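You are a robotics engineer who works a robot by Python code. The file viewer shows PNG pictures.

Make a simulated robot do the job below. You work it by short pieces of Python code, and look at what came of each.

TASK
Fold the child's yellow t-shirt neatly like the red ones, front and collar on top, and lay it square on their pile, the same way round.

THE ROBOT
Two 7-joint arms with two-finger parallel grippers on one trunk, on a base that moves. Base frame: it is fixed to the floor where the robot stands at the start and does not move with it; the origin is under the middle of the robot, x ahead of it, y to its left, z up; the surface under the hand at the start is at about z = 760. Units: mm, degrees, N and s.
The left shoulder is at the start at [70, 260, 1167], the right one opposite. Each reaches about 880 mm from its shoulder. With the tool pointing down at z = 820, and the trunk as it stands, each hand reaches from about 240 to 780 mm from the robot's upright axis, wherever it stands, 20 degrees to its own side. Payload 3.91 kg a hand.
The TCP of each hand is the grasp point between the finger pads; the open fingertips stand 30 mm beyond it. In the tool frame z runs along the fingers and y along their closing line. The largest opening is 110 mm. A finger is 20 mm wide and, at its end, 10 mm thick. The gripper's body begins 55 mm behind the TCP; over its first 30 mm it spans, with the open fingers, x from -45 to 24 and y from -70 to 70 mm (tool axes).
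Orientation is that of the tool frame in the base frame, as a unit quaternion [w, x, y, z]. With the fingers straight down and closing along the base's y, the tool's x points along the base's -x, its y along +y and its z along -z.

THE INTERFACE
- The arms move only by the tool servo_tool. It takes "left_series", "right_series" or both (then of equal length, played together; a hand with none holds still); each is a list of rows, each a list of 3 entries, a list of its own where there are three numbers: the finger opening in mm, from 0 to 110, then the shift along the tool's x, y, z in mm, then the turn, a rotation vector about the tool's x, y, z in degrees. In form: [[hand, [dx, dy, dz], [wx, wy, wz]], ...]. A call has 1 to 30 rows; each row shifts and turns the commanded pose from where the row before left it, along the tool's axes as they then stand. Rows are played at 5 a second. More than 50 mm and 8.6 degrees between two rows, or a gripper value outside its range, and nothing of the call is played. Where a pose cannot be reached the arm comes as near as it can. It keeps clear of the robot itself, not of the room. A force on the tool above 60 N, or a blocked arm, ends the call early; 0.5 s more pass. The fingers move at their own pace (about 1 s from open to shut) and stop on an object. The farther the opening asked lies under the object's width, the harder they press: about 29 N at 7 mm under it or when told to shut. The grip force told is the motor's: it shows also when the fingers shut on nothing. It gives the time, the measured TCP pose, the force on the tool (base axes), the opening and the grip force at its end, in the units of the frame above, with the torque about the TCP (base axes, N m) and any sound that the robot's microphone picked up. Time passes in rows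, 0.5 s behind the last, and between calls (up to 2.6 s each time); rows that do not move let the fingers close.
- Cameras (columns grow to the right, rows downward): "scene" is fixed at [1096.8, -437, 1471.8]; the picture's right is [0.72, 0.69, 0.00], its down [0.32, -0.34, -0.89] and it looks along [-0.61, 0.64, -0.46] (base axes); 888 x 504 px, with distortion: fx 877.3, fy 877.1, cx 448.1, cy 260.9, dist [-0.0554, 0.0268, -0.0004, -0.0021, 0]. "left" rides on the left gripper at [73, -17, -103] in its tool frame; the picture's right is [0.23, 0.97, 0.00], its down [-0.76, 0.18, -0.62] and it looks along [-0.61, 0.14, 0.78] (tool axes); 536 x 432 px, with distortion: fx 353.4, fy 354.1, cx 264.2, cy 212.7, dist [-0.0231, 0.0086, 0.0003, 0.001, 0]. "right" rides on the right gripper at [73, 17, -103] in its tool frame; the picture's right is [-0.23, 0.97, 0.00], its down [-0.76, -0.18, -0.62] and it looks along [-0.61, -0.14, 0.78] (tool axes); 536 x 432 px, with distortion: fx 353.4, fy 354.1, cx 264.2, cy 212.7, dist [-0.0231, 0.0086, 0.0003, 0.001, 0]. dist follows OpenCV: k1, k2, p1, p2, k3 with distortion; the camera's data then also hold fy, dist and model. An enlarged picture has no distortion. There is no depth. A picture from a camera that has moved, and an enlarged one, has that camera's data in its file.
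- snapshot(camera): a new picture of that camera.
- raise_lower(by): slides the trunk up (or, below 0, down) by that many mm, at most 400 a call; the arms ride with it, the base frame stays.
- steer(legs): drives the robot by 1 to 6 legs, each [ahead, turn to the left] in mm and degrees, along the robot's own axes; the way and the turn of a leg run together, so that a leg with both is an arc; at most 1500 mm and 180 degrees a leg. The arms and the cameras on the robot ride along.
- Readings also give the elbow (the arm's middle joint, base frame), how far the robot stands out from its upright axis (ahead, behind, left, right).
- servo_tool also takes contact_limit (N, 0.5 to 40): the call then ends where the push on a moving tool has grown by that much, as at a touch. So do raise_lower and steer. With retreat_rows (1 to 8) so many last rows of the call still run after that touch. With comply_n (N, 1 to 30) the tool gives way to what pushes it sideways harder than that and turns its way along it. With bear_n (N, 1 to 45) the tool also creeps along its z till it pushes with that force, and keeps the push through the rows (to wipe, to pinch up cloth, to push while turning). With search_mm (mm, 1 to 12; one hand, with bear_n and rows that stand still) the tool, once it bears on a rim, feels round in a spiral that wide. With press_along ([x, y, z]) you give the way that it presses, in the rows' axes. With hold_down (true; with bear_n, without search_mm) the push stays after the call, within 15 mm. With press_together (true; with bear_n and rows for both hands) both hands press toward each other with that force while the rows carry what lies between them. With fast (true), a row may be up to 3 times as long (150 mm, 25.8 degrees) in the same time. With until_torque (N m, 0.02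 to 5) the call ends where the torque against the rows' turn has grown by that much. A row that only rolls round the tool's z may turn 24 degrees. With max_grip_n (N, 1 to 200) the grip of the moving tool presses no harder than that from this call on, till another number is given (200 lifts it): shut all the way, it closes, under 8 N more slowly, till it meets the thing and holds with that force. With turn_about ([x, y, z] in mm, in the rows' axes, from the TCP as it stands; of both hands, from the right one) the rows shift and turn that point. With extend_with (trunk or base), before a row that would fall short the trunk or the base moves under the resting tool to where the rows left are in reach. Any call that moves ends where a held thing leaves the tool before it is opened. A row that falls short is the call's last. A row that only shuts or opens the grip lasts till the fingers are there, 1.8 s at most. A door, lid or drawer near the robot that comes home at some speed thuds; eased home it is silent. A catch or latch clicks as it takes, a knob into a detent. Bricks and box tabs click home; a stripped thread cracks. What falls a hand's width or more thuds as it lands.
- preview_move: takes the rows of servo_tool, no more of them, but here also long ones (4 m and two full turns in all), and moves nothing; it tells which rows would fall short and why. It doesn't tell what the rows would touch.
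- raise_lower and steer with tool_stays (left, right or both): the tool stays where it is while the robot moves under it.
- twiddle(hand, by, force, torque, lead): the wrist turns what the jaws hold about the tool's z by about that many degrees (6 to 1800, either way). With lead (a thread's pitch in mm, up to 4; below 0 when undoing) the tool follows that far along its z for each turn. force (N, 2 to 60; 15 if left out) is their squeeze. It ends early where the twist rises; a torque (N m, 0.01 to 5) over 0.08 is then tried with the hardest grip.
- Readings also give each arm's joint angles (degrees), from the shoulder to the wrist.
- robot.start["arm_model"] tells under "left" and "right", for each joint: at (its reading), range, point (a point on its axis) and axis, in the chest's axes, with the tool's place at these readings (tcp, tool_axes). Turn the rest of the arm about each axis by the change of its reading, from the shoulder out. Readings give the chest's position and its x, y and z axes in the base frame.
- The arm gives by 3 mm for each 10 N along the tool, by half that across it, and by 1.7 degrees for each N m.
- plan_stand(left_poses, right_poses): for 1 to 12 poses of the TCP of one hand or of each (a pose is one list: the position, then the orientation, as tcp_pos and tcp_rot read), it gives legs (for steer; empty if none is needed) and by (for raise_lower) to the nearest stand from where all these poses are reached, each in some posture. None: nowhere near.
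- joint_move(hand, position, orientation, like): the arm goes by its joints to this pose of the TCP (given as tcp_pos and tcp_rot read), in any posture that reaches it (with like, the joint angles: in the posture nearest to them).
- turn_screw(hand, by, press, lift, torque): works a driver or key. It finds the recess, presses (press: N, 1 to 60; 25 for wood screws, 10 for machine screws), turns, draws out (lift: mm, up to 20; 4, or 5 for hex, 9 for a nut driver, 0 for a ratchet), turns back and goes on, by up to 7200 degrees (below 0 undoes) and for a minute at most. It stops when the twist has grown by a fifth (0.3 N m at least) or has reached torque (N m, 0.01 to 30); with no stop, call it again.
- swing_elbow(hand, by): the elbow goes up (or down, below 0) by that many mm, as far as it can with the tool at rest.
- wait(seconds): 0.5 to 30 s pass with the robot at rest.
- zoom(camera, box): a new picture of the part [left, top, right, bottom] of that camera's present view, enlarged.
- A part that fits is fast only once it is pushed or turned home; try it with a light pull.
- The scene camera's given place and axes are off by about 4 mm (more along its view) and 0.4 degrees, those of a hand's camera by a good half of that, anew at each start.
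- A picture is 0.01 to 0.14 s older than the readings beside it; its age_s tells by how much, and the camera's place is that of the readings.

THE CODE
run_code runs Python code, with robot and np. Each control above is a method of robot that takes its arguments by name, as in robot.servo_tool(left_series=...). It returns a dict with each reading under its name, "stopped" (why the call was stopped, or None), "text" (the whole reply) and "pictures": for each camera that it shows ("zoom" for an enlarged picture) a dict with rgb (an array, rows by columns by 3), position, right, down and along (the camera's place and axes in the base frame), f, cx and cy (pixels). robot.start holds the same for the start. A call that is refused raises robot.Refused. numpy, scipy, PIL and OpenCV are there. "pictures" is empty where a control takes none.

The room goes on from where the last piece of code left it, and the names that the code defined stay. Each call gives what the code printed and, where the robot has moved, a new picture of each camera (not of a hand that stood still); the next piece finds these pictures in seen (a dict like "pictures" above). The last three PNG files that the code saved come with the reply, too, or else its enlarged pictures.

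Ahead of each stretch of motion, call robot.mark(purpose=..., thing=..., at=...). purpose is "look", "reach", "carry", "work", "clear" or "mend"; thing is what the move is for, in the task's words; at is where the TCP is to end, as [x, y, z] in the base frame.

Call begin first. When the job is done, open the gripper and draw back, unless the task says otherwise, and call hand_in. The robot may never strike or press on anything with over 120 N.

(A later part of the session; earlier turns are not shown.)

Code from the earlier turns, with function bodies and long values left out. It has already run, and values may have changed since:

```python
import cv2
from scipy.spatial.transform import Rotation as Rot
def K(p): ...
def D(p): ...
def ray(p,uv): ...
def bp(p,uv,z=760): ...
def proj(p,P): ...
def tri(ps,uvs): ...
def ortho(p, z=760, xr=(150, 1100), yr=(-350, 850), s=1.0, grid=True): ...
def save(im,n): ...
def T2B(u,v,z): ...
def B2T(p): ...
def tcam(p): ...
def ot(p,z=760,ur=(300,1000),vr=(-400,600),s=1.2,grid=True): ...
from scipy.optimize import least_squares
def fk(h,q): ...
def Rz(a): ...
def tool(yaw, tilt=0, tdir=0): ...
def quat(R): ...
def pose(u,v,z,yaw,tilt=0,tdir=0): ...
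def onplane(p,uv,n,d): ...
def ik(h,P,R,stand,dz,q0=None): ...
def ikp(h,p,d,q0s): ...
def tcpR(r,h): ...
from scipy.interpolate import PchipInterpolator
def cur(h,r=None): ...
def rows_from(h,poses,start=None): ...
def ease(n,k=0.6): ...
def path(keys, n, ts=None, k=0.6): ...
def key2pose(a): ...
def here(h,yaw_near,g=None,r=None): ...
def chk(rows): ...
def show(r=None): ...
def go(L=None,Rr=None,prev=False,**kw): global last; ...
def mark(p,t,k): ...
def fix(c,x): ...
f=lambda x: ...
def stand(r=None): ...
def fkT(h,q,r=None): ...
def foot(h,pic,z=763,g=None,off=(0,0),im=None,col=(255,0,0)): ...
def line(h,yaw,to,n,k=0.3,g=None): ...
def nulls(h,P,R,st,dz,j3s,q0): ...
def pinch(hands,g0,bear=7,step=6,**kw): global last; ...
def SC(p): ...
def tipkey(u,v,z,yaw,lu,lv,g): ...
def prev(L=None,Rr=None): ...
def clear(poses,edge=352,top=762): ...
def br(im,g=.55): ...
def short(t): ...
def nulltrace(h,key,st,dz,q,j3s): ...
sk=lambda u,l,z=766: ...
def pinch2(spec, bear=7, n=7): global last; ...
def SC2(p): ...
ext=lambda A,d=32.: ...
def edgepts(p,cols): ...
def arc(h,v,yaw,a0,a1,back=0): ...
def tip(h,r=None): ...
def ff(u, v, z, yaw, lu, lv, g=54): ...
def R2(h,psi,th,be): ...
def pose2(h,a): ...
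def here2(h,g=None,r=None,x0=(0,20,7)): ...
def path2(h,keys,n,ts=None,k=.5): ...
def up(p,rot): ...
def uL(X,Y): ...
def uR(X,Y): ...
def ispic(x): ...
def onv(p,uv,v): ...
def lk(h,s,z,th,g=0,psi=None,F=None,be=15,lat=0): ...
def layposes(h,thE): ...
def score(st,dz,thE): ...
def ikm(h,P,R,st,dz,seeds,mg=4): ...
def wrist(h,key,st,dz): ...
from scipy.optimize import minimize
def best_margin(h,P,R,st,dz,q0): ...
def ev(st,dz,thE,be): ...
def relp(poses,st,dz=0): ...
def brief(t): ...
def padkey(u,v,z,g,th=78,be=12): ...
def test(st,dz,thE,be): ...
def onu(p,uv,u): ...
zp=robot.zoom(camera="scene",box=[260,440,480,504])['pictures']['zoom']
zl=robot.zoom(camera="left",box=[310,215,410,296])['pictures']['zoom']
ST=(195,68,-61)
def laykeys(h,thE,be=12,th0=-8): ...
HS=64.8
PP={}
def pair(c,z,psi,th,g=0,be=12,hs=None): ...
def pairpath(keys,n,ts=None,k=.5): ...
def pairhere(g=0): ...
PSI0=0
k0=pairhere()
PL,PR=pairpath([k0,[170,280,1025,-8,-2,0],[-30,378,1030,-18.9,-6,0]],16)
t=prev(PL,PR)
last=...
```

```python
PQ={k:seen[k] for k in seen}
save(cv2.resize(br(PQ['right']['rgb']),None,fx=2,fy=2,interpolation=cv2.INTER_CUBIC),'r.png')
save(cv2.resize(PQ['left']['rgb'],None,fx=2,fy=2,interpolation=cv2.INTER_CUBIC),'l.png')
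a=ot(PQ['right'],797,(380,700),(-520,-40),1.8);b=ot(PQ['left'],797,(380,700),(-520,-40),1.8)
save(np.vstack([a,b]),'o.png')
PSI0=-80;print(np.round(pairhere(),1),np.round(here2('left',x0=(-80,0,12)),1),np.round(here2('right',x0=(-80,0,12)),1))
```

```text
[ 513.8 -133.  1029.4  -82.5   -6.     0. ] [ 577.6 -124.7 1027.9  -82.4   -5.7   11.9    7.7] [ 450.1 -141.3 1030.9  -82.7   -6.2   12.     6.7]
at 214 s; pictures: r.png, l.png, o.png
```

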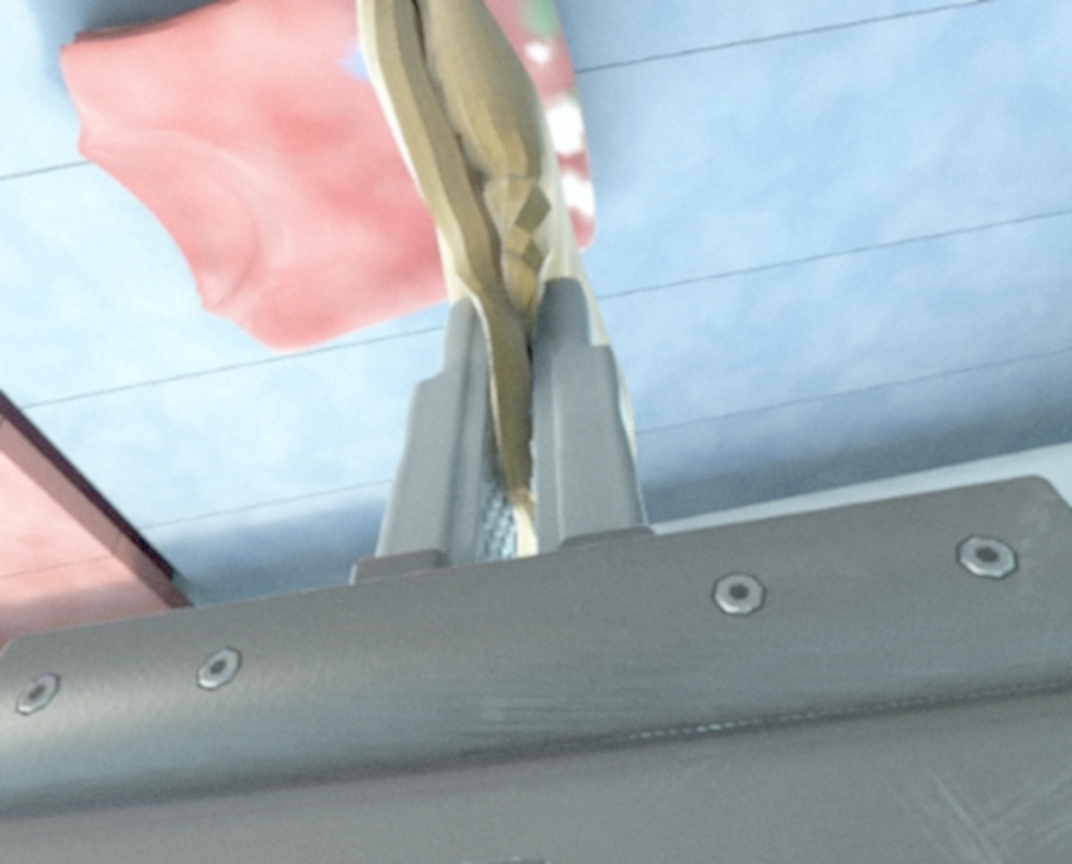

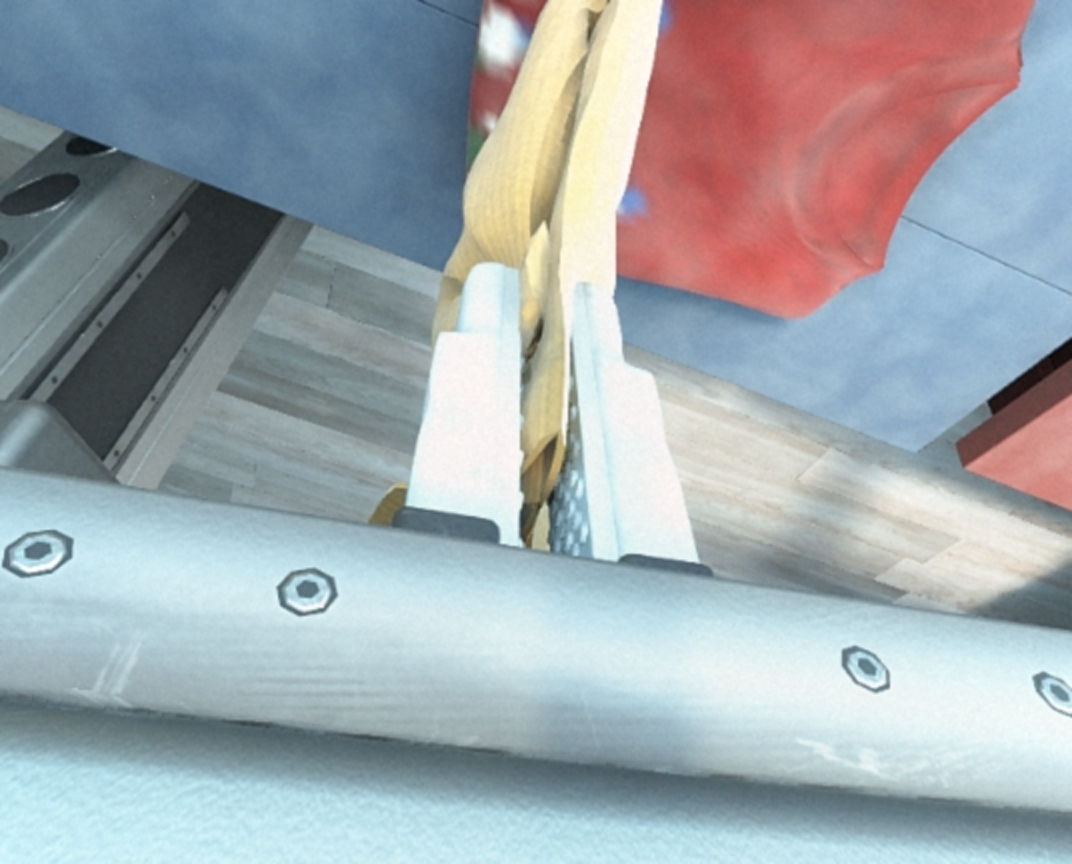

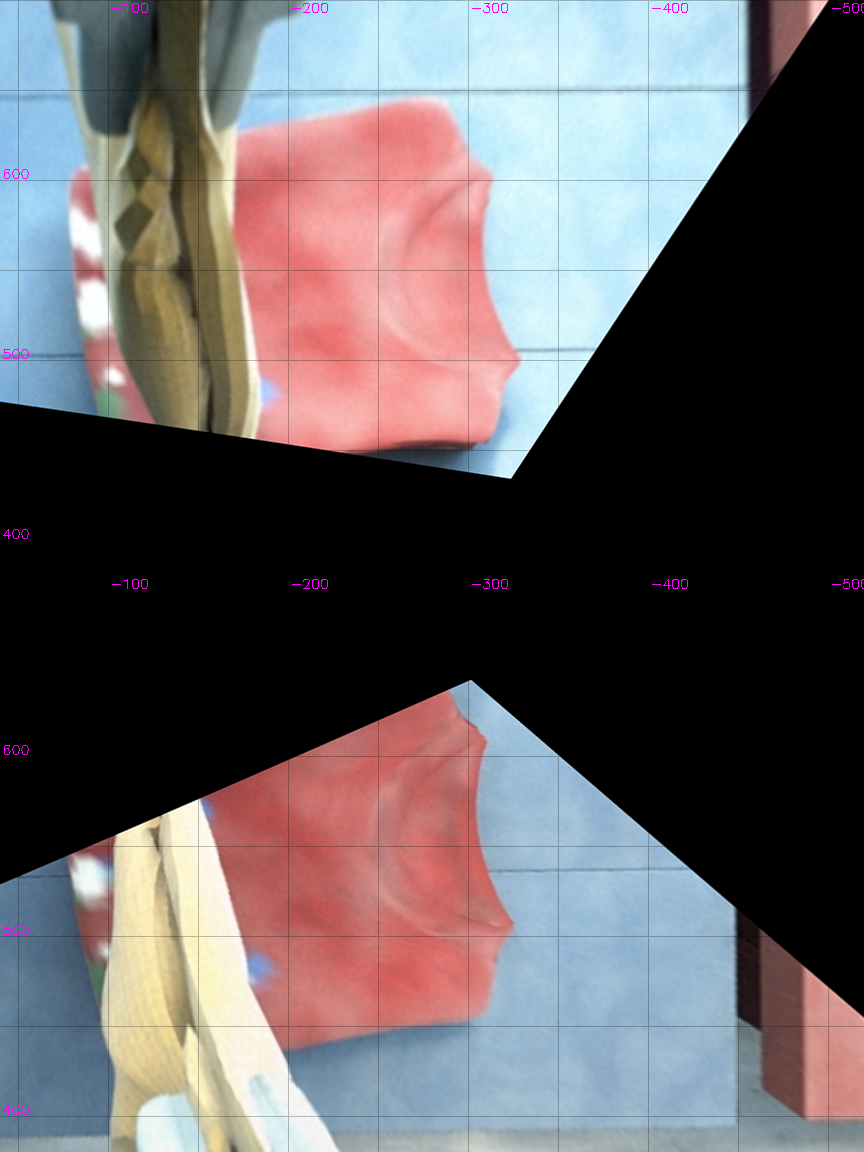

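```python
Rr_,Ll_=PQ['right'],PQ['left']
def hh(p):return [((p[0]+.5)/2-.5,(p[1]+.5)/2-.5)]
for n,a,b in(('far tip',(203,308),(1018,85)),('near tip',(80,150),(882,268)),('near shoulder',(63,48),(803,318)),('blue dot',(355,62),(630,200))):
    X,e=tri([Rr_,Ll_],[hh(a),hh(b)]);print(n,B2T(X).round(1),e)
for zz in(790,797):
    print(zz,'R: far shoulder, far fold corner, fold mid, far side, near side',B2T(bp(Rr_,np.array([(275,350),(592,243),(577,75),(445,300),(230,2)])/2,zz)).round(0).tolist())
    print(zz,'L: near side, fold',B2T(bp(Ll_,np.array([(618,278),(700,292),(470,110),(485,5)])/2,zz)).round(0).tolist())
zs=robot.zoom(camera="scene",box=[220,240,500,504])['pictures']['zoom'];save(zs['rgb'],'z.png');print(zs['rgb'].shape)
```

```text
far tip [ 607.4 -316.5  788. ] [0.8, 0.8]
near tip [ 502.6 -331.   789.1] [0.7, 0.7]
near shoulder [ 456.4 -311.4  794.1] [0.1, 0.1]
blue dot [ 482.  -185.9  794.4] [3.3, 3.3]
790 R: far shoulder, far fold corner, fold mid, far side, near side [[648.0, -288.0, 790.0], [610.0, -79.0, 790.0], [508.0, -83.0, 790.0], [633.0, -174.0, 790.0], [451.0, -236.0, 790.0]]
790 L: near side, fold [[429.0, -201.0, 790.0], [442.0, -250.0, 790.0], [490.0, -87.0, 790.0], [540.0, -78.0, 790.0]]
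797 R: far shoulder, far fold corner, fold mid, far side, near side [[643.0, -285.0, 797.0], [604.0, -80.0, 797.0], [505.0, -85.0, 797.0], [627.0, -173.0, 797.0], [449.0, -234.0, 797.0]]
797 L: near side, fold [[434.0, -199.0, 797.0], [447.0, -247.0, 797.0], [494.0, -87.0, 797.0], [543.0, -79.0, 797.0]]
(505, 888, 3)
at 216 s; pictures: z.png
```

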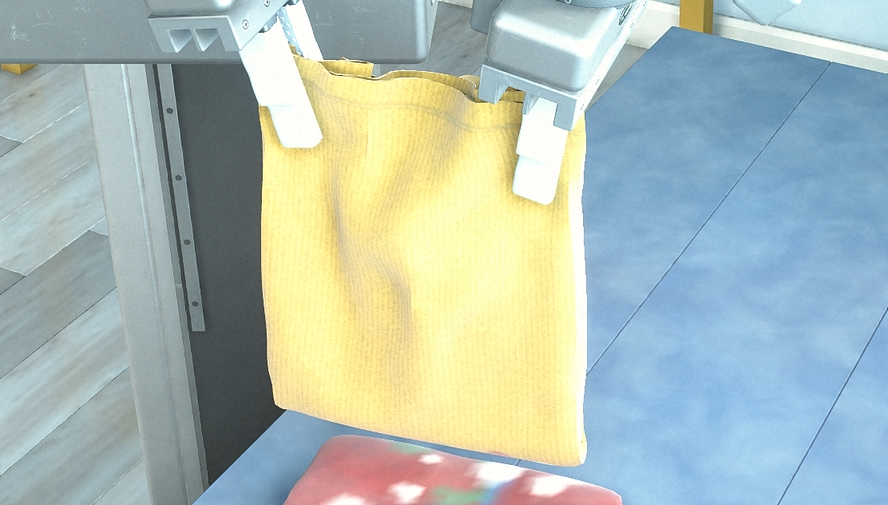

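```python
k0=pairhere();psi=k0[3];d3=np.array([np.cos(np.radians(psi)),np.sin(np.radians(psi)),0]);n3=np.array([-d3[1],d3[0],0]);c3=np.array(k0[:3])
def onpl(p,uv,s):
    d=B2T(ray(p,[uv])[0]);o=B2T(p['position']);t=((c3+d3*s-o)@d3)/(d@d3);X=o+d*t-c3;return np.array([X@n3,X[2]])
Zc=SC2(zs)
a=onpl(Zc,(303,148),13);b=onpl(Zc,(532,203),13);print('tips',a.round(1),b.round(1));off=(a+b)/2
for n,uv,s in(('R top',(262,110),3),('R mid',(263,260),0),('R bot',(274,403),-5),('L top',(583,190),3),('L mid',(586,330),0),('L bot',(586,455),-5),('bot R',(283,410),-5),('bot mid',(430,446),-5),('bot L',(575,466),-5),('hem mid',(410,72),3),('hem R',(300,55),3)):
    print(n,(onpl(Zc,uv,s)-off).round(0),(onpl(Zc,uv,s-10)-off).round(0))
# packet's lower part seen from the hand cameras
for h,p,uvs in(('right',Rr_,[(358,2),(420,2),(487,2)]),('left',Ll_,[(548,2),(600,5),(661,2)])):
    for uv in uvs:
        d=B2T(ray(p,hh(uv))[0]);o=B2T(p['position']);sg=-90 if h=='right' else 90
        t=(sg-(o-c3)@n3)/(d@n3);X=o+d*t-c3;print(h,round(X@d3),round(X[2]))
print(B2T(bp(Zc,[(621,497),(335,438)],796)).round(0))
```

```text
tips [-65.2   0.4] [60.8 -4.7]
R top [-91.  14.] [-97.   7.]
R mid [-101.  -85.] [-108.  -93.]
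R bot [-107. -191.] [-113. -201.]
L top [86.  4.] [83. -3.]
L mid [ 88. -84.] [ 84. -92.]
L bot [  87. -173.] [  83. -182.]
bot R [-101. -195.] [-107. -205.]
bot mid [  -7. -194.] [ -12. -204.]
bot L [  80. -182.] [  77. -192.]
hem mid [-5. 53.] [-10.  47.]
hem R [-66.  51.] [-72.  45.]
right 27 -137
right 8 -119
right -11 -102
left -17 -102
left -2 -111
left 16 -130
[[ 602.  -81.  796.]
 [ 426. -114.  796.]]
at 216 s; pictures: none, as the robot has not moved
```

```python
def elast(h,th,c=42,L=186,N=30,a0=None):
    ds=L/N
    def geo(a): return np.r_[0,np.cumsum(np.sin(a))*ds],h-np.r_[0,np.cumsum(np.cos(a))*ds]
    def E(a):
        x,z=geo(a);k=np.diff(np.r_[np.radians(th),a]);w=np.r_[2,np.ones(N-1)]
        return c**3*(w*k**2).sum()/ds/2+z.sum()*ds+200*(np.minimum(z,0)**2).sum()
    s=minimize(E,a0 if a0 is not None else np.radians(th)+np.linspace(0,.8,N),method='BFGS');x,z=geo(s.x);return x[-1],s.x
for c in(32,45):
    a0=None;o=[]
    for h,th in((184,8),(175,11),(160,15),(140,20),(115,25),(90,30),(65,34),(40,37),(20,38),(10,38)):
        x,a0=elast(h,th,c,a0=a0);o.append((h,round(x)))
    print(c,o)
```

```text
32 [(184, 18), (175, 41), (160, 60), (140, 78), (115, 105), (90, 130), (65, 153), (40, 170), (20, 180), (10, 183)]
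45 [(184, 22), (175, 50), (160, 74), (140, 94), (115, 117), (90, 140), (65, 158), (40, 172), (20, 180), (10, 183)]
at 216 s; pictures: none, as the robot has not moved
```

```python
PSI=-81.;F0=np.array([515.,-82.]);LAT=5
dd=np.array([np.cos(np.radians(PSI)),np.sin(np.radians(PSI))]);nn=np.array([-dd[1],dd[0]])
def pk(s,z,th,g=0,lat=None,psi=None):
    p=F0+dd*s+nn*(LAT if lat is None else lat);return [p[0],p[1],z,PSI if psi is None else psi,th,g]
def sn(p): return np.round([(np.array(p[:2])-F0)@dd,(np.array(p[:2])-F0)@nn,p[2]],1)
print(sn(pairhere()))
for th0 in(-6,-12,-18,-24):
  for thE in(-38,-44):
    ks=[pk(12,1000,th0),pk(6,982,th0),pk(40,968,th0-2),pk(88,938,min(th0-4,-22)),pk(141,892,-32),pk(178,845,thE),pk(190,815,thE),pk(196,828,thE,50),pk(250,836,thE*.7,50),pk(262,930,-5,50)]
    o=[pair(a[:2],*a[2:]) for a in ks]
    print(th0,thE,brief(prev([a for a,b in o],[b for a,b in o])))
```

```text
[  50.2   -9.2 1029.4]
-6 -38 l1,2:10.0
-6 -44 l1,2,7,8:10.0
-12 -38 ok
-12 -44 l7,8:12.0
-18 -38 ok
-18 -44 l7,8:12.0
-24 -38 ok
-24 -44 l7,8:12.0
at 216 s; pictures: scene
```

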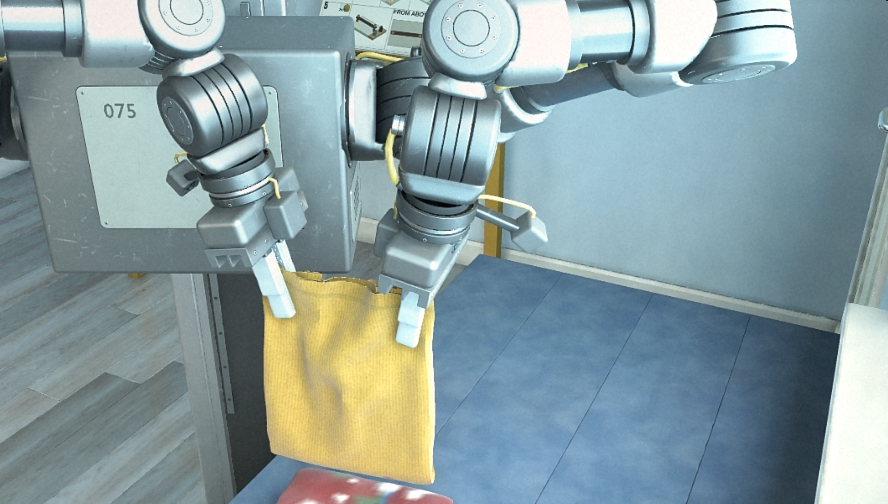

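```python
zs=robot.zoom(camera="scene",box=[220,240,500,504])['pictures']['zoom'];save(zs['rgb'],'z.png')
Rr_=robot.snapshot(camera='right')['pictures']['right'];Ll_=robot.snapshot(camera='left')['pictures']['left']
save(np.hstack([Rr_['rgb'],Ll_['rgb']]),'h.png')
```

```text
at 216 s; pictures: z.png, h.png
```

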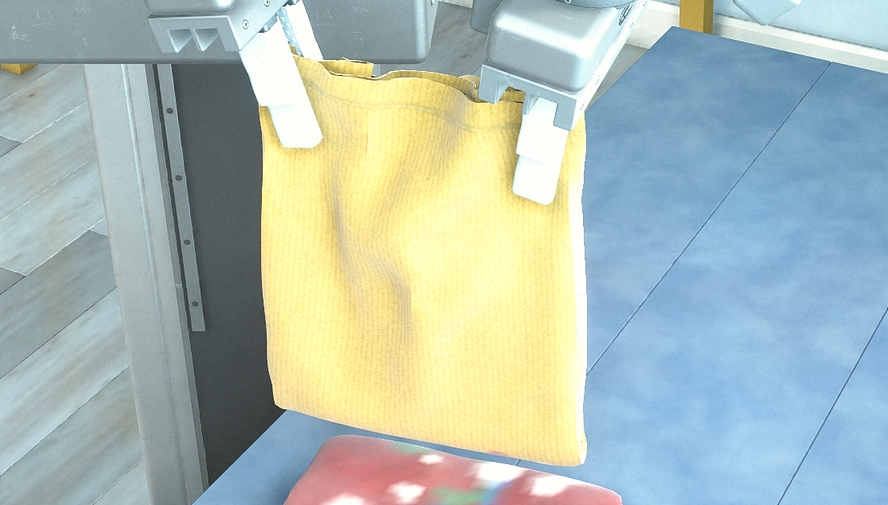

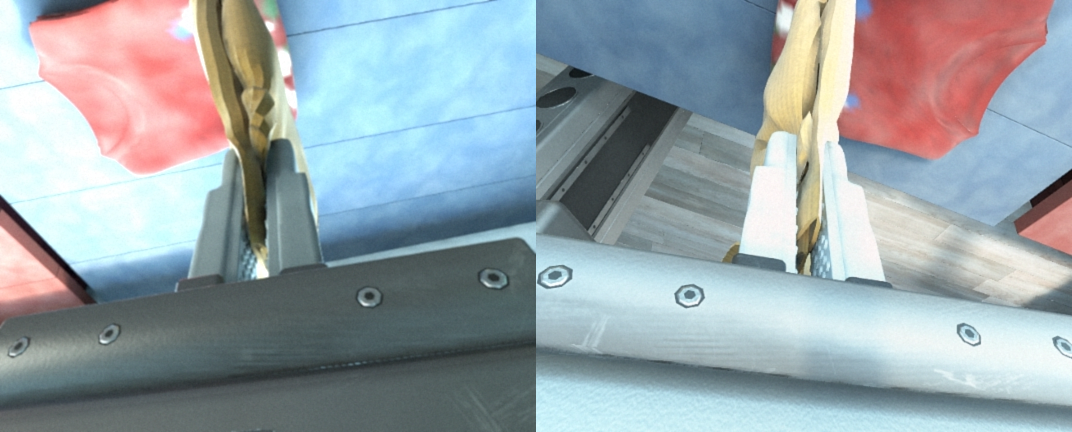

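```python
def ymask(im):
    im=im.astype(int);return (im[...,0]>im[...,2]+35)&(im[...,1]>im[...,2]+20)&(im[...,1]>0.6*im[...,0])
res=[]
for i in range(8):
    a=robot.snapshot(camera='right');p=a['pictures']['right'];m=ymask(p['rgb'])[3,150:300];xs=np.where(m)[0]+150
    b=robot.snapshot(camera='scene');q=b['pictures']['scene'];mm=ymask(q['rgb']);col=np.where(mm[400:,350])[0].max()+400;row=np.where(mm[440,240:460])[0]+240
    print(a['taken'],xs.min(),xs.max(),'|',col,row.min(),row.max())
```

```text
192 242 | 470 270 432
 192 242 | 470 270 432
 192 242 | 470 270 432
 192 242 | 470 269 432
 192 242 | 470 270 432
 191 241 | 470 270 432
 192 243 | 470 270 432
 192 240 | 470 270 432
at 216 s; pictures: none, as the robot has not moved
```

```python
Sx=SC2(q);save(cv2.resize(q['rgb'][260:504,230:470],None,fx=4,fy=4,interpolation=cv2.INTER_CUBIC),'z.png')
Ll_=robot.snapshot(camera='left')['pictures']['left'];Rr_=p
save(np.hstack([cv2.resize(br(Rr_['rgb'])[:160,150:330],None,fx=3,fy=3,interpolation=cv2.INTER_CUBIC),cv2.resize(Ll_['rgb'][:160,190:370],None,fx=3,fy=3,interpolation=cv2.INTER_CUBIC)]),'h.png')
```

```text
at 216 s; pictures: z.png, h.png
```

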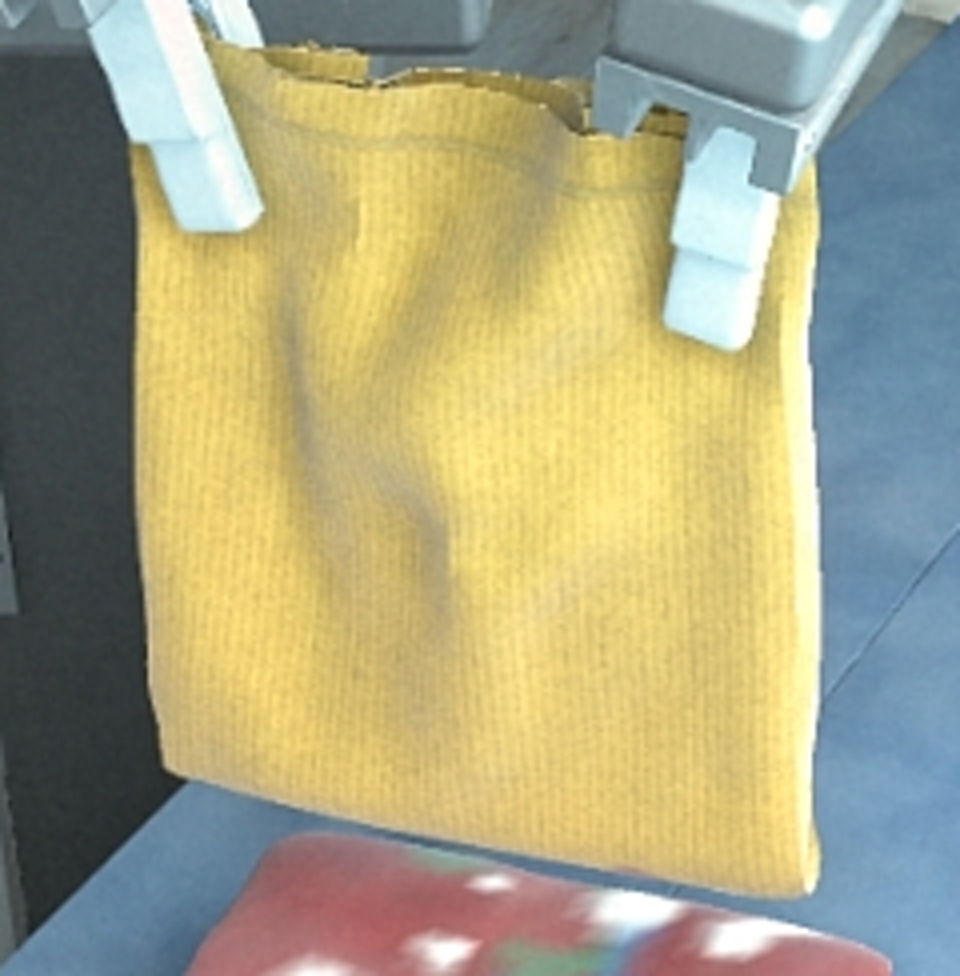

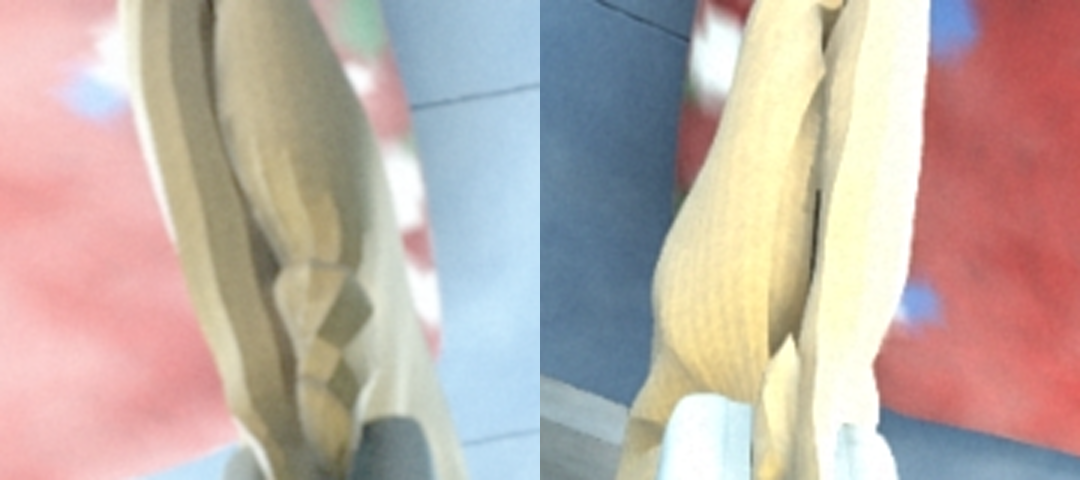

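```python
for h,p,uvs in(('right',Rr_,[(150+126/3,1),(150+215/3,1),(150+312/3,1)]),('left',Ll_,[(190+(752-540)/3,1),(190+(838-540)/3,1),(190+(930-540)/3,1)])):
    for uv in uvs:
        d=B2T(ray(p,[uv])[0]);o=B2T(p['position']);sg=-90 if h=='right' else 88
        t=(sg-(o-c3)@n3)/(d@n3);X=o+d*t-c3;print(h,round(X@d3),round(X[2]))
def f4(a):return (230+(a[0]+.5)/4-.5,260+(a[1]+.5)/4-.5)
a=onpl(Sx,f4((222,232)),13);b=onpl(Sx,f4((705,345)),13);off=(a+b)/2;print(a,b)
for n,uv,s in(('R top',(135,160),0),('R mid',(136,480),0),('R bot',(160,755),0),('L top',(815,250),-3),('L mid',(818,560),-5),('L bot',(818,875),-8),('bot R',(185,778),0),('bot mid',(490,848),-4),('bot L',(795,898),-8)):
    print(n,(onpl(Sx,f4(uv),s)-off).round(0),(onpl(Sx,f4(uv),s-8)-off).round(0))
```

```text
right 18 -128
right 0 -112
right -17 -97
left -24 -102
left -8 -115
left 10 -131
[-65.58278008   0.58194488] [60.79746702 -3.66846277]
R top [-94.   9.] [-99.   4.]
R mid [-103.  -90.] [-108.  -97.]
R bot [-104. -183.] [-109. -191.]
L top [85. 19.] [82. 14.]
L mid [ 86. -71.] [ 83. -78.]
L bot [  86. -176.] [  83. -183.]
bot R [ -97. -189.] [-102. -197.]
bot mid [  -7. -191.] [ -11. -198.]
bot L [  79. -185.] [  76. -193.]
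at 216 s; pictures: none, as the robot has not moved
```

```python
LAT=8
k0=pairhere()
PL,PR=pairpath([k0,pk(14,1000,-13,psi=-82.3),pk(9,982,-14,psi=-82.3),pk(24,972,-15,psi=-82.2)],12,ts=[0,.45,.78,1],k=.6)
t=prev(PL,PR);print(brief(t))
if 'short' not in t:
    mark('carry','yellow t-shirt',[*pk(208,838,0)[:2],838]);
    go(PL,PR);print(sn(pairhere()))
    zs=robot.zoom(camera="scene",box=[230,350,500,504])['pictures']['zoom'];save(zs['rgb'],'z.png')
```

```text
ok
[(12, np.float64(10.2), np.float64(1.6)), (12, np.float64(10.1), np.float64(1.6))]
t 218.7 stopped None chest z 1166.9
left [598.5, -101.3, 999.8, -170.5, -13.9, 12.7, 7.7] F [-0.5, 0.2, 0.2] grip 21.0 q [121.0, 50.2, -111.1, 138.3, -71.4, 33.4, 71.0]
right [458.3, -120.9, 1000.0, 6.0, 10.0, 16.5, 6.7] F [-0.0, -1.4, 0.0] grip 18.4 q [107.4, -12.7, -88.3, 112.2, -61.7, 12.4, 152.0]
["left joints allow a turn about the tool's z of: [240.0, -100.0]", "right joints allow a turn about the tool's z of: [20.0, -330.0]"]
[ 23.2   8.9 971.5]
at 219 s; pictures: scene, right, left, z.png
```

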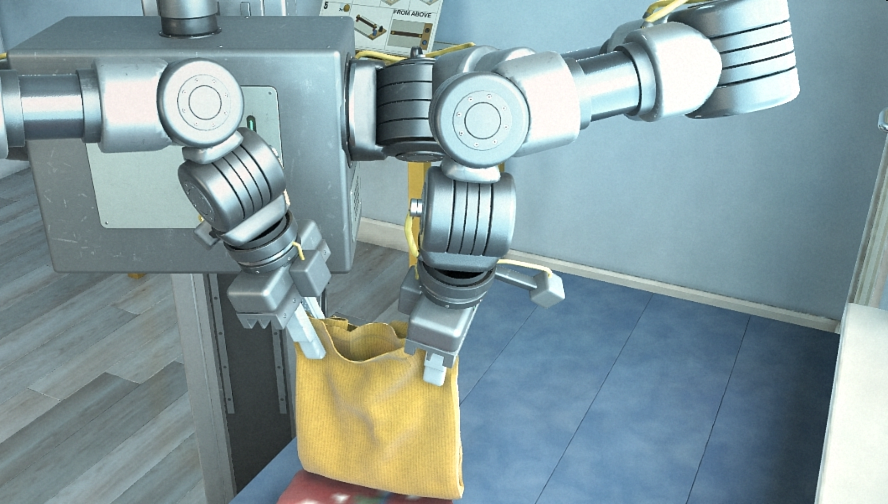

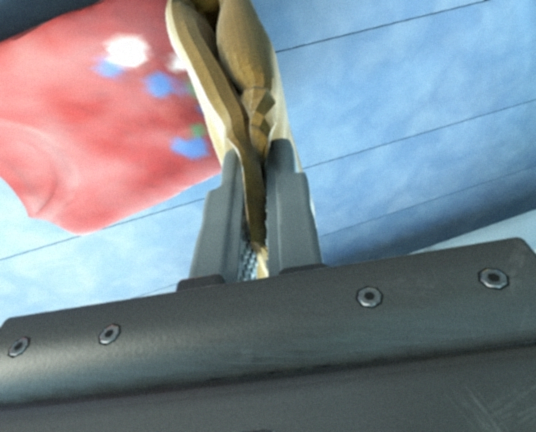

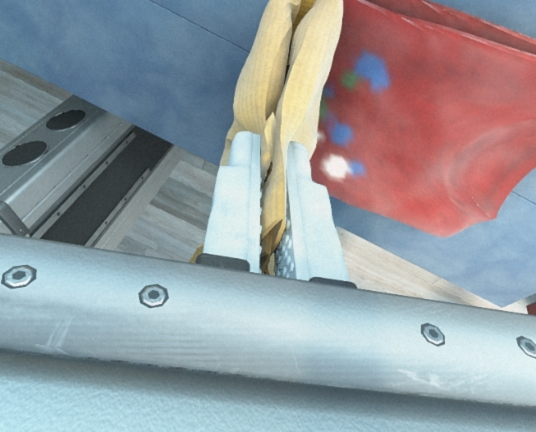

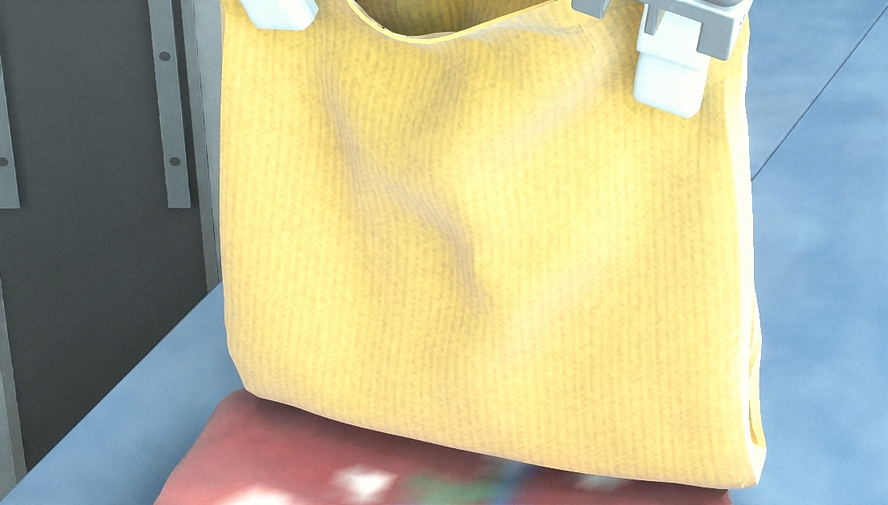

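```python
Zc=SC2(zs)
print('pile corners',[sn(B2T(bp(Zc,[uv],796))[0]) for uv in((728,492),(237,392),(160,497))])
for zz in(797,805,812):
    print(zz,[sn(B2T(bp(Zc,[uv],zz))[0]).tolist() for uv in((756,486),(766,450),(247,390),(229,355),(500,462))])
Rr_=seen['right'];Ll_=seen['left']
a=ot(Rr_,797,(380,700),(-400,-20),2.2);b=ot(Ll_,797,(380,700),(-400,-20),2.2)
save(np.vstack([a,b]),'o.png')
```

```text
pile corners [array([ 12.6,  85.4, 796. ]), array([ 19. , -94.2, 796. ]), array([ 74.6, -96. , 796. ])]
797 [[7.9, 93.9, 797.0], [-10.1, 92.2, 797.0], [18.0, -90.8, 797.0], [3.1, -104.9, 797.0], [24.1, 7.1, 797.0]]
805 [[16.2, 96.1, 805.0], [-1.6, 94.4, 805.0], [26.1, -86.3, 805.0], [11.4, -100.3, 805.0], [32.2, 10.4, 805.0]]
812 [[23.4, 98.1, 812.0], [5.8, 96.4, 812.0], [33.3, -82.5, 812.0], [18.7, -96.3, 812.0], [39.3, 13.2, 812.0]]
at 219 s; pictures: o.png
```

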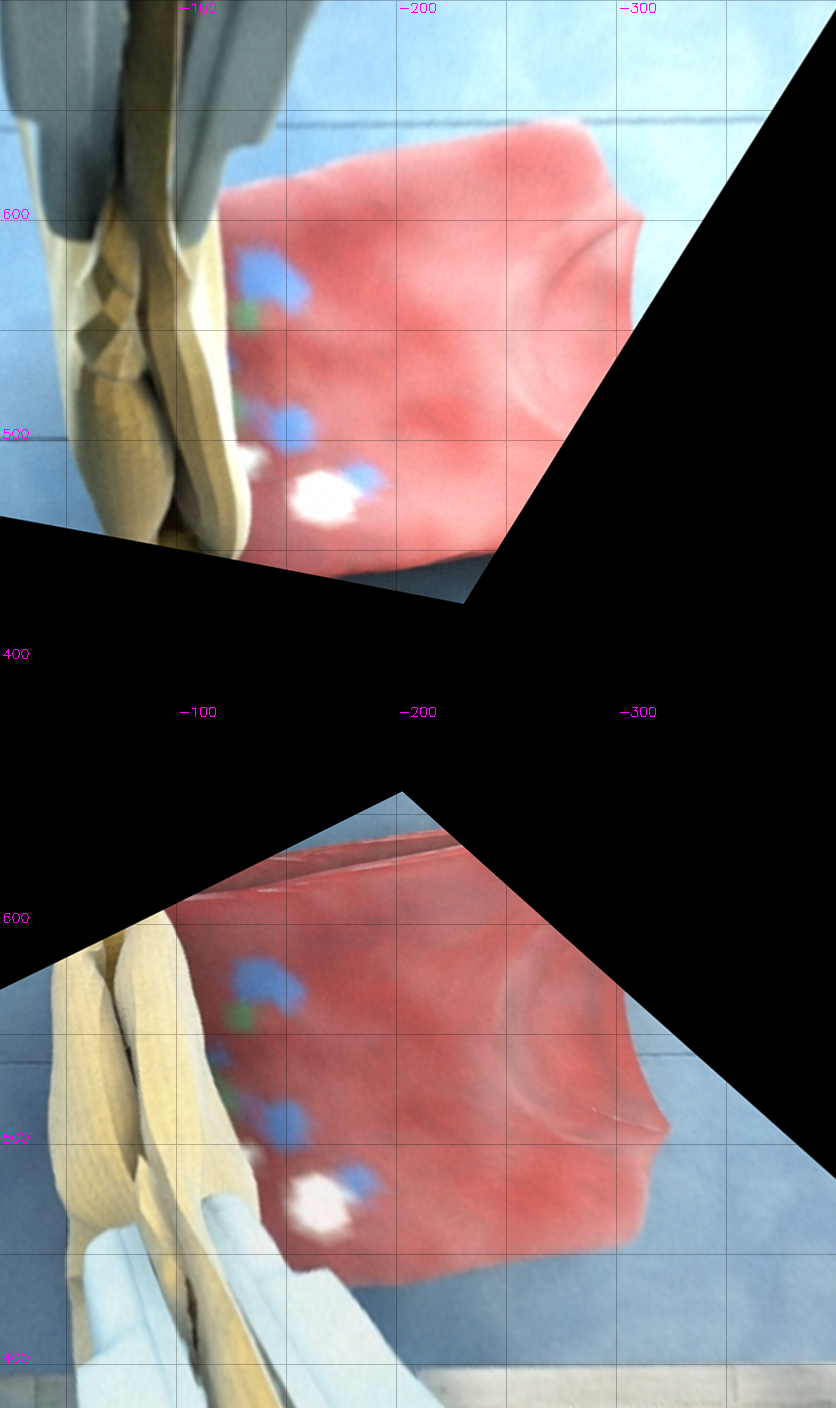

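```python
k0=pairhere()
ks=[k0,pk(52,964,-17,lat=8,psi=-82),pk(94,936,-22,lat=7.5,psi=-81.7),pk(142,889,-30,lat=7,psi=-81.3),pk(178,843,-37,lat=6),pk(190,816,-38,lat=6)]
PL,PR=pairpath(ks,16,k=.6)
t=prev(PL,PR);print(brief(t))
if 'short' not in t:
    mark('carry','yellow t-shirt',[*pk(208,838,0)[:2],839]);
    go(PL,PR);print(sn(pairhere()))
    zs=robot.zoom(camera="scene",box=[230,350,500,504])['pictures']['zoom'];save(zs['rgb'],'z.png')
```

```text
ok
[(16, np.float64(20.2), np.float64(2.5)), (16, np.float64(20.4), np.float64(2.5))]
t 222.7 stopped None chest z 1167.9
left [621.6, -274.7, 840.1, -166.9, -18.9, 35.1, 8.3] F [-0.7, 0.8, 4.8] grip 21.8 q [96.4, 7.6, -140.6, 66.5, -72.9, 58.3, 32.3]
right [482.4, -297.6, 840.7, 5.0, 6.8, 38.6, 6.7] F [-0.3, -1.2, 3.3] grip 19.2 q [86.9, -3.1, -109.8, 71.7, -52.0, 38.6, 104.9]
["left joints allow a turn about the tool's z of: [210.0, -140.0]", "right joints allow a turn about the tool's z of: [80.0, -310.0]"]
[189.4   4.5 817.3]
at 223 s; pictures: scene, right, left, z.png
```

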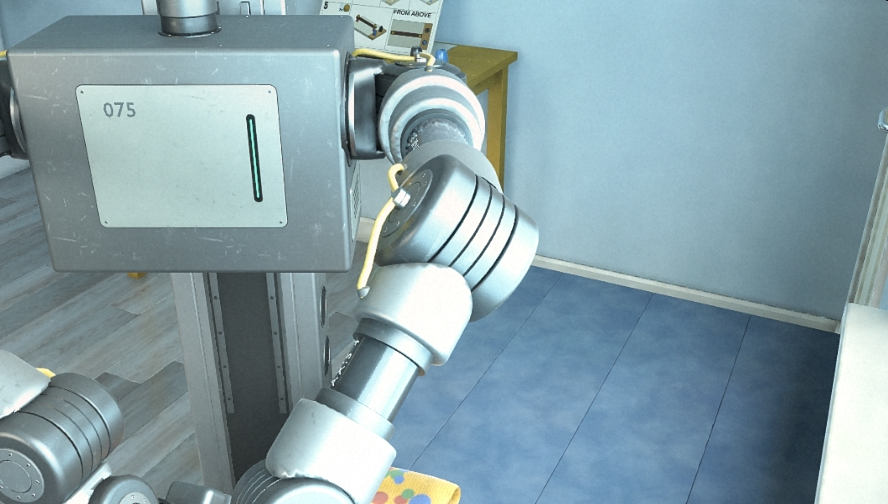

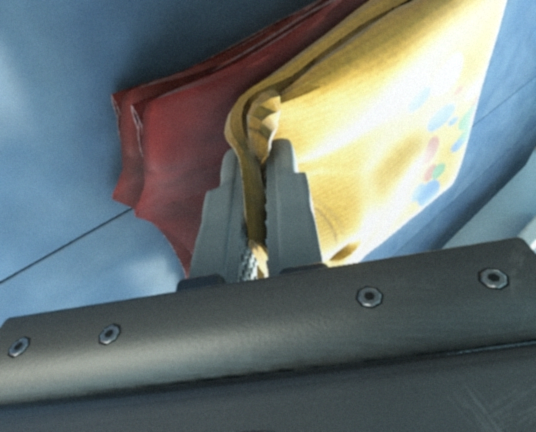

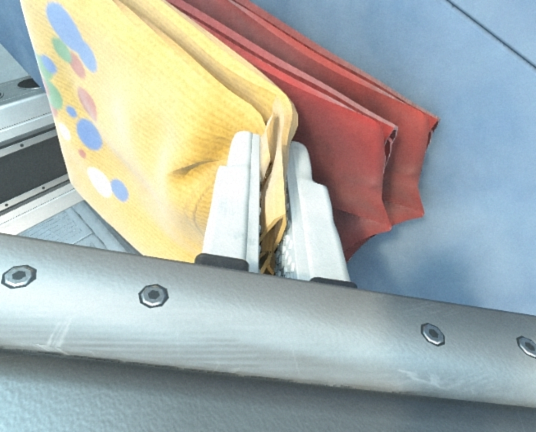

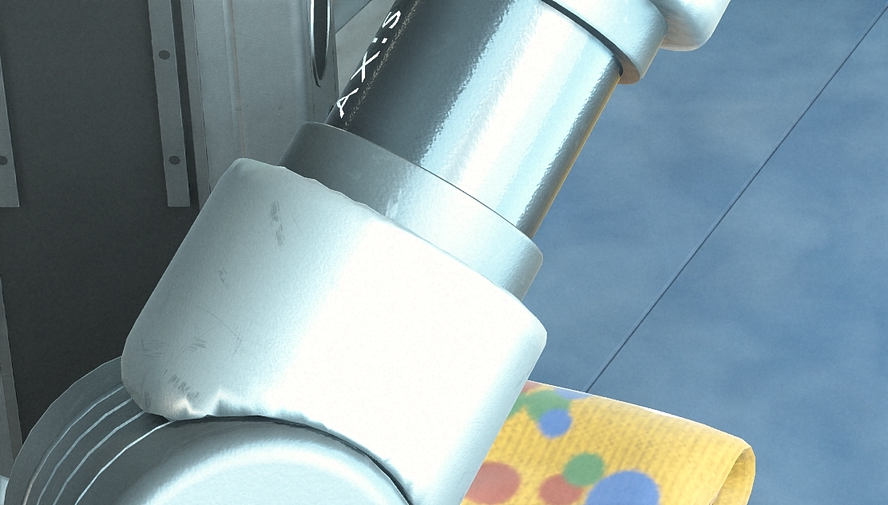

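```python
Rr_=seen['right'];Ll_=seen['left'];Zc=SC2(zs)
X,e=tri([Rr_,Zc],[[(455,183)],[(748,442)]]);print('far fold corner',sn(B2T(X)),e)
X,e=tri([Rr_,Ll_],[[(428,191)],[(57,22)]]);print('blue dot',sn(B2T(X)),e)
X,e=tri([Ll_,Zc],[[(57,22)],[(623,497)]]);print('blue dot',sn(B2T(X)),e)
X,e=tri([Rr_,Ll_],[[(441,118)],[(89,135)]]);print('blue dot2',sn(B2T(X)),e)
for zz in(810,817,824):
    print(zz,'scene',[sn(B2T(bp(Zc,[uv],zz))[0]).tolist() for uv in((748,442),(530,381))],'L near corner',sn(B2T(bp(Ll_,[(70,179)],zz))[0]))
def otsn(p,z,s=(-40,290),n=(-140,140),k=2.6):
    S_,N_=np.meshgrid(np.arange(s[0],s[1],1/k),np.arange(n[1],n[0],-1/k))
    P=F0[None,None]+S_[...,None]*dd+N_[...,None]*nn
    c,s_=np.cos(np.radians(17.5)),np.sin(np.radians(17.5))
    W=np.stack([c*P[...,0]-s_*P[...,1],s_*P[...,0]+c*P[...,1],np.full(S_.shape,z)],-1).reshape(-1,3)
    uv=proj(p,W).reshape(*S_.shape,2).astype(np.float32)
    im=cv2.remap(p['rgb'],uv[...,0],uv[...,1],cv2.INTER_CUBIC)
    pts=np.array([sn([*a,0])[:2] for a in((606,-80),(645,-286),(607,-316.5),(556,-311),(502.6,-331),(456,-311),(427,-110),(515,-82))])
    cv2.polylines(im,[np.c_[(pts[:,0]-s[0])*k,(n[1]-pts[:,1])*k].astype(np.int32)],True,(0,255,0),1)
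    return im
save(np.vstack([otsn(Rr_,815,k=2),otsn(Ll_,815,k=2)]),'o.png')
```

```text
far fold corner [ 21.   94.1 828.9] [0.8, 0.8]
blue dot [ 59.9  69.9 829.6] [2.9, 2.9]
blue dot [ 57.9  66.2 830.3] [3.2, 3.2]
blue dot2 [ 63.   -2.5 828.2] [0.9, 0.9]
810 scene [[1.9, 89.0, 810.0], [-3.8, 7.9, 810.0]] L near corner [ -40.8 -146.   810. ]
817 scene [[9.3, 91.0, 817.0], [3.7, 10.8, 817.0]] L near corner [ -22.  -125.3  817. ]
824 scene [[16.8, 93.1, 824.0], [11.2, 13.7, 824.0]] L near corner [  -3.1 -104.7  824. ]
at 223 s; pictures: o.png
```

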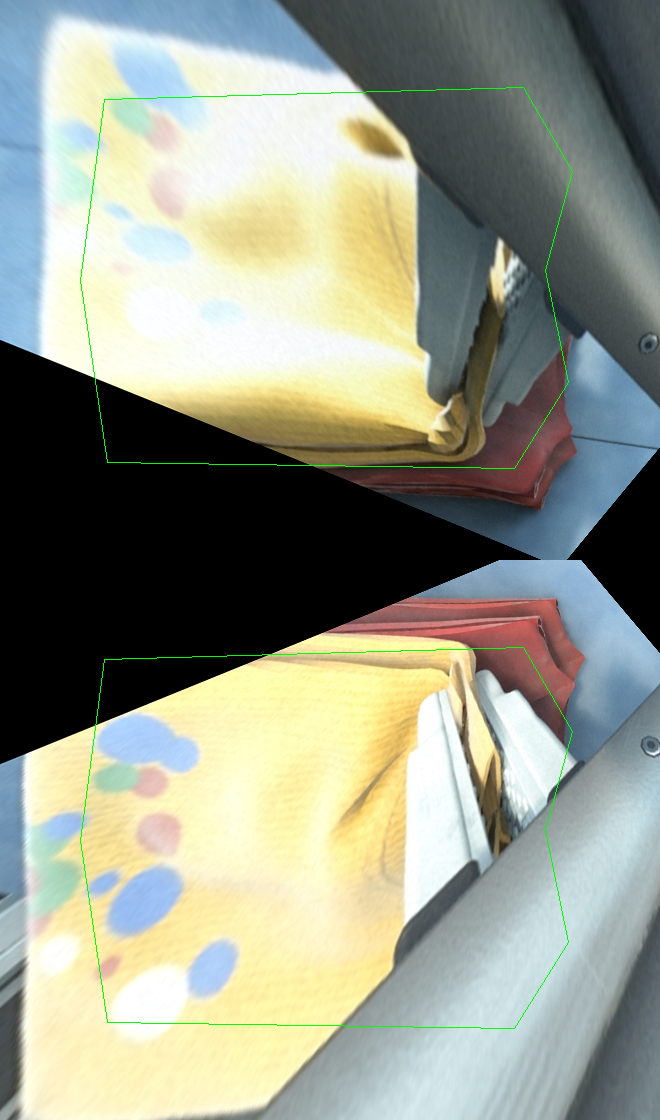

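```python
k0=pairhere(8)
ks=[k0,pk(196,823,-38,24,lat=5),pk(207,833,-37,48,lat=5),pk(232,835,-32,50,lat=5),pk(258,842,-26,50,lat=5)]
PL,PR=pairpath(ks,12,ts=[0,.2,.45,.72,1],k=.3)
t=prev(PL,PR);print(brief(t),[round(p[2]) for p in PL])
if 'short' not in t:
    mark('clear','yellow t-shirt',[*pk(271,869,0)[:2],869]);
    go(PL,PR);print(sn(pairhere()))
```

```text
ok [13, 19, 26, 37, 46, 49, 50, 50, 50, 50, 50, 50]
[(12, np.float64(8.8), np.float64(2.1)), (12, np.float64(8.8), np.float64(2.1))]
t 225.8 stopped None chest z 1167.8
left [632.7, -338.3, 867.6, -168.3, -16.3, 23.4, 49.1] F [0.0, 0.4, 0.9] grip 0.1 q [99.7, 7.2, -137.2, 61.2, -69.8, 54.6, 32.3]
right [492.9, -360.3, 867.8, 6.2, 8.2, 27.6, 48.8] F [0.2, -1.5, 0.6] grip 0.0 q [93.5, -3.9, -112.4, 68.2, -54.2, 36.4, 100.9]
["left joints allow a turn about the tool's z of: [210.0, -150.0]", "right joints allow a turn about the tool's z of: [90.0, -300.0]"]
[258.5   5.4 841.4]
at 226 s; pictures: scene, right, left
```

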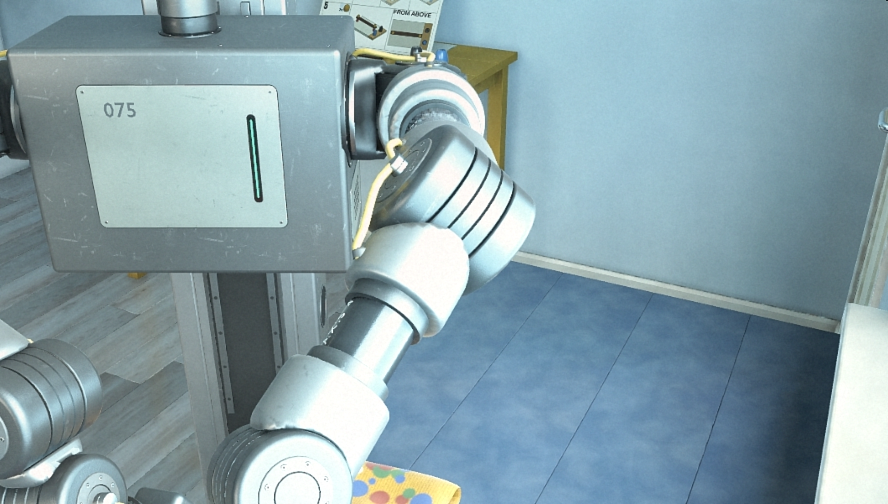

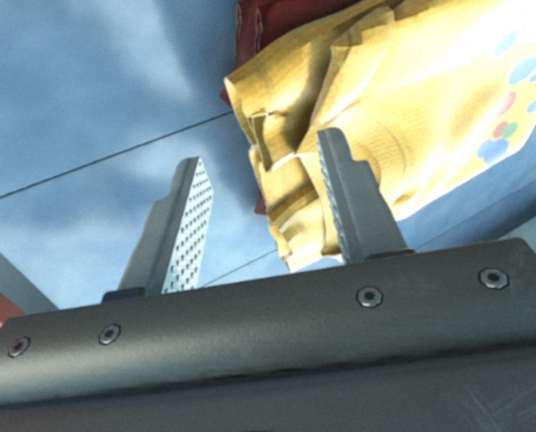

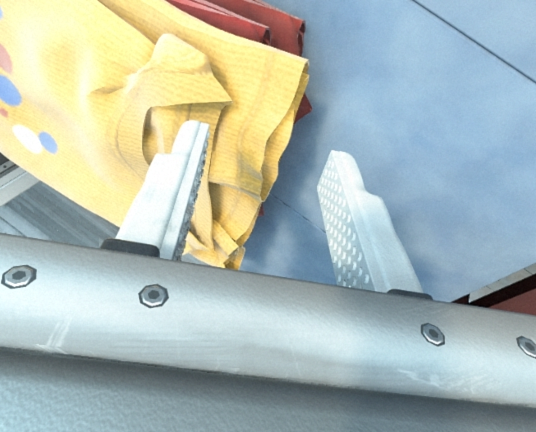

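```python
PA={k:seen[k] for k in seen}
k0=pairhere(50)
ks=[k0,pk(250,900,-22,70,lat=5),pk(190,1010,-12,100,lat=5)]
PL,PR=pairpath(ks,9,k=.5)
t=prev(PL,PR);print(brief(t))
if 'short' not in t:
    mark('clear','yellow t-shirt',[*pk(196,1039,0)[:2],1039]);
    go(PL,PR);print(sn(pairhere()))
```

```text
ok
[(9, np.float64(25.8), np.float64(2.0)), (9, np.float64(25.8), np.float64(2.0))]
t 228.7 stopped None chest z 1167.4
left [620.9, -263.7, 1038.3, -169.9, -13.8, 10.0, 100.3] F [-0.3, 0.2, 0.3] grip 0.1 q [121.6, 31.0, -116.7, 102.4, -73.0, 40.9, 52.4]
right [479.9, -285.4, 1037.6, 7.7, 10.2, 13.4, 100.6] F [0.0, -1.3, 0.3] grip 0.2 q [113.0, -1.7, -96.7, 95.0, -62.6, 26.6, 123.9]
["left joints allow a turn about the tool's z of: [230.0, -120.0]", "right joints allow a turn about the tool's z of: [50.0, -310.0]"]
[ 189.6    4.9 1009.3]
at 229 s; pictures: scene, right, left
```

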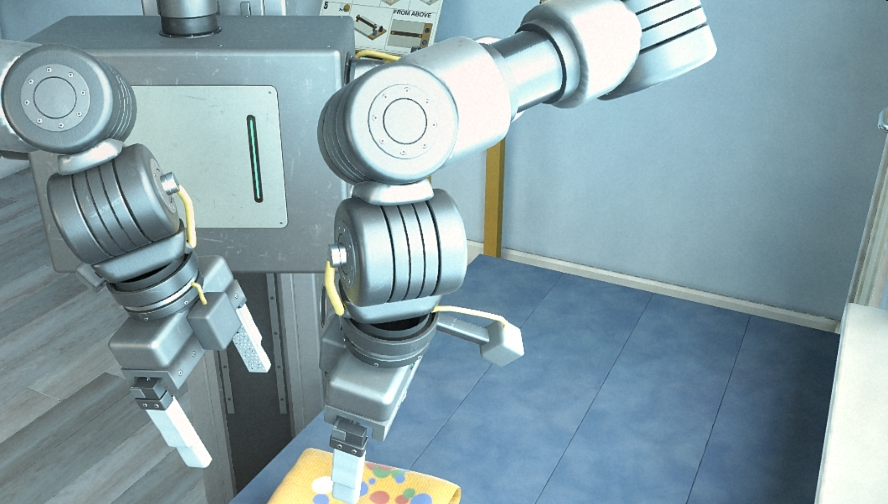

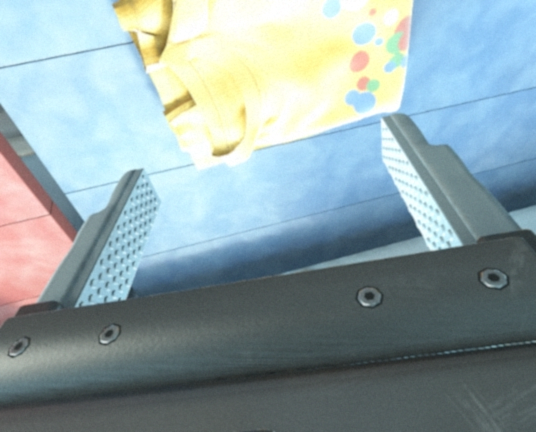

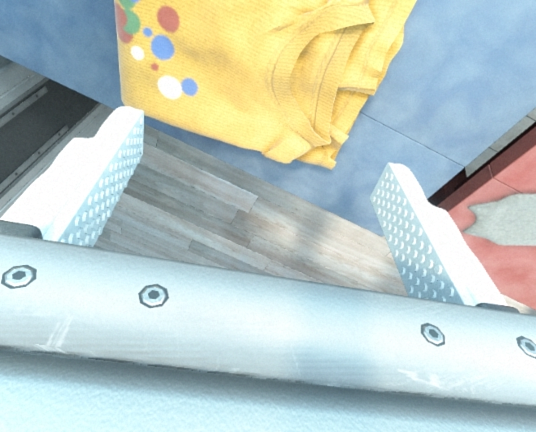

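```python
PB={k:seen[k] for k in seen}
save(np.vstack([otsn(PB['right'],820,k=2.2),otsn(PB['left'],820,k=2.2)]),'o.png')
zl=robot.zoom(camera="left",box=[220,0,440,177])['pictures']['zoom'];zr=robot.zoom(camera="right",box=[90,0,310,177])['pictures']['zoom']
save(cv2.resize(zl['rgb'],None,fx=1.7,fy=1.7,interpolation=cv2.INTER_CUBIC),'zl.png');save(cv2.resize(zr['rgb'],None,fx=1.7,fy=1.7,interpolation=cv2.INTER_CUBIC),'zr.png')
```

```text
at 229 s; pictures: o.png, zl.png, zr.png
```

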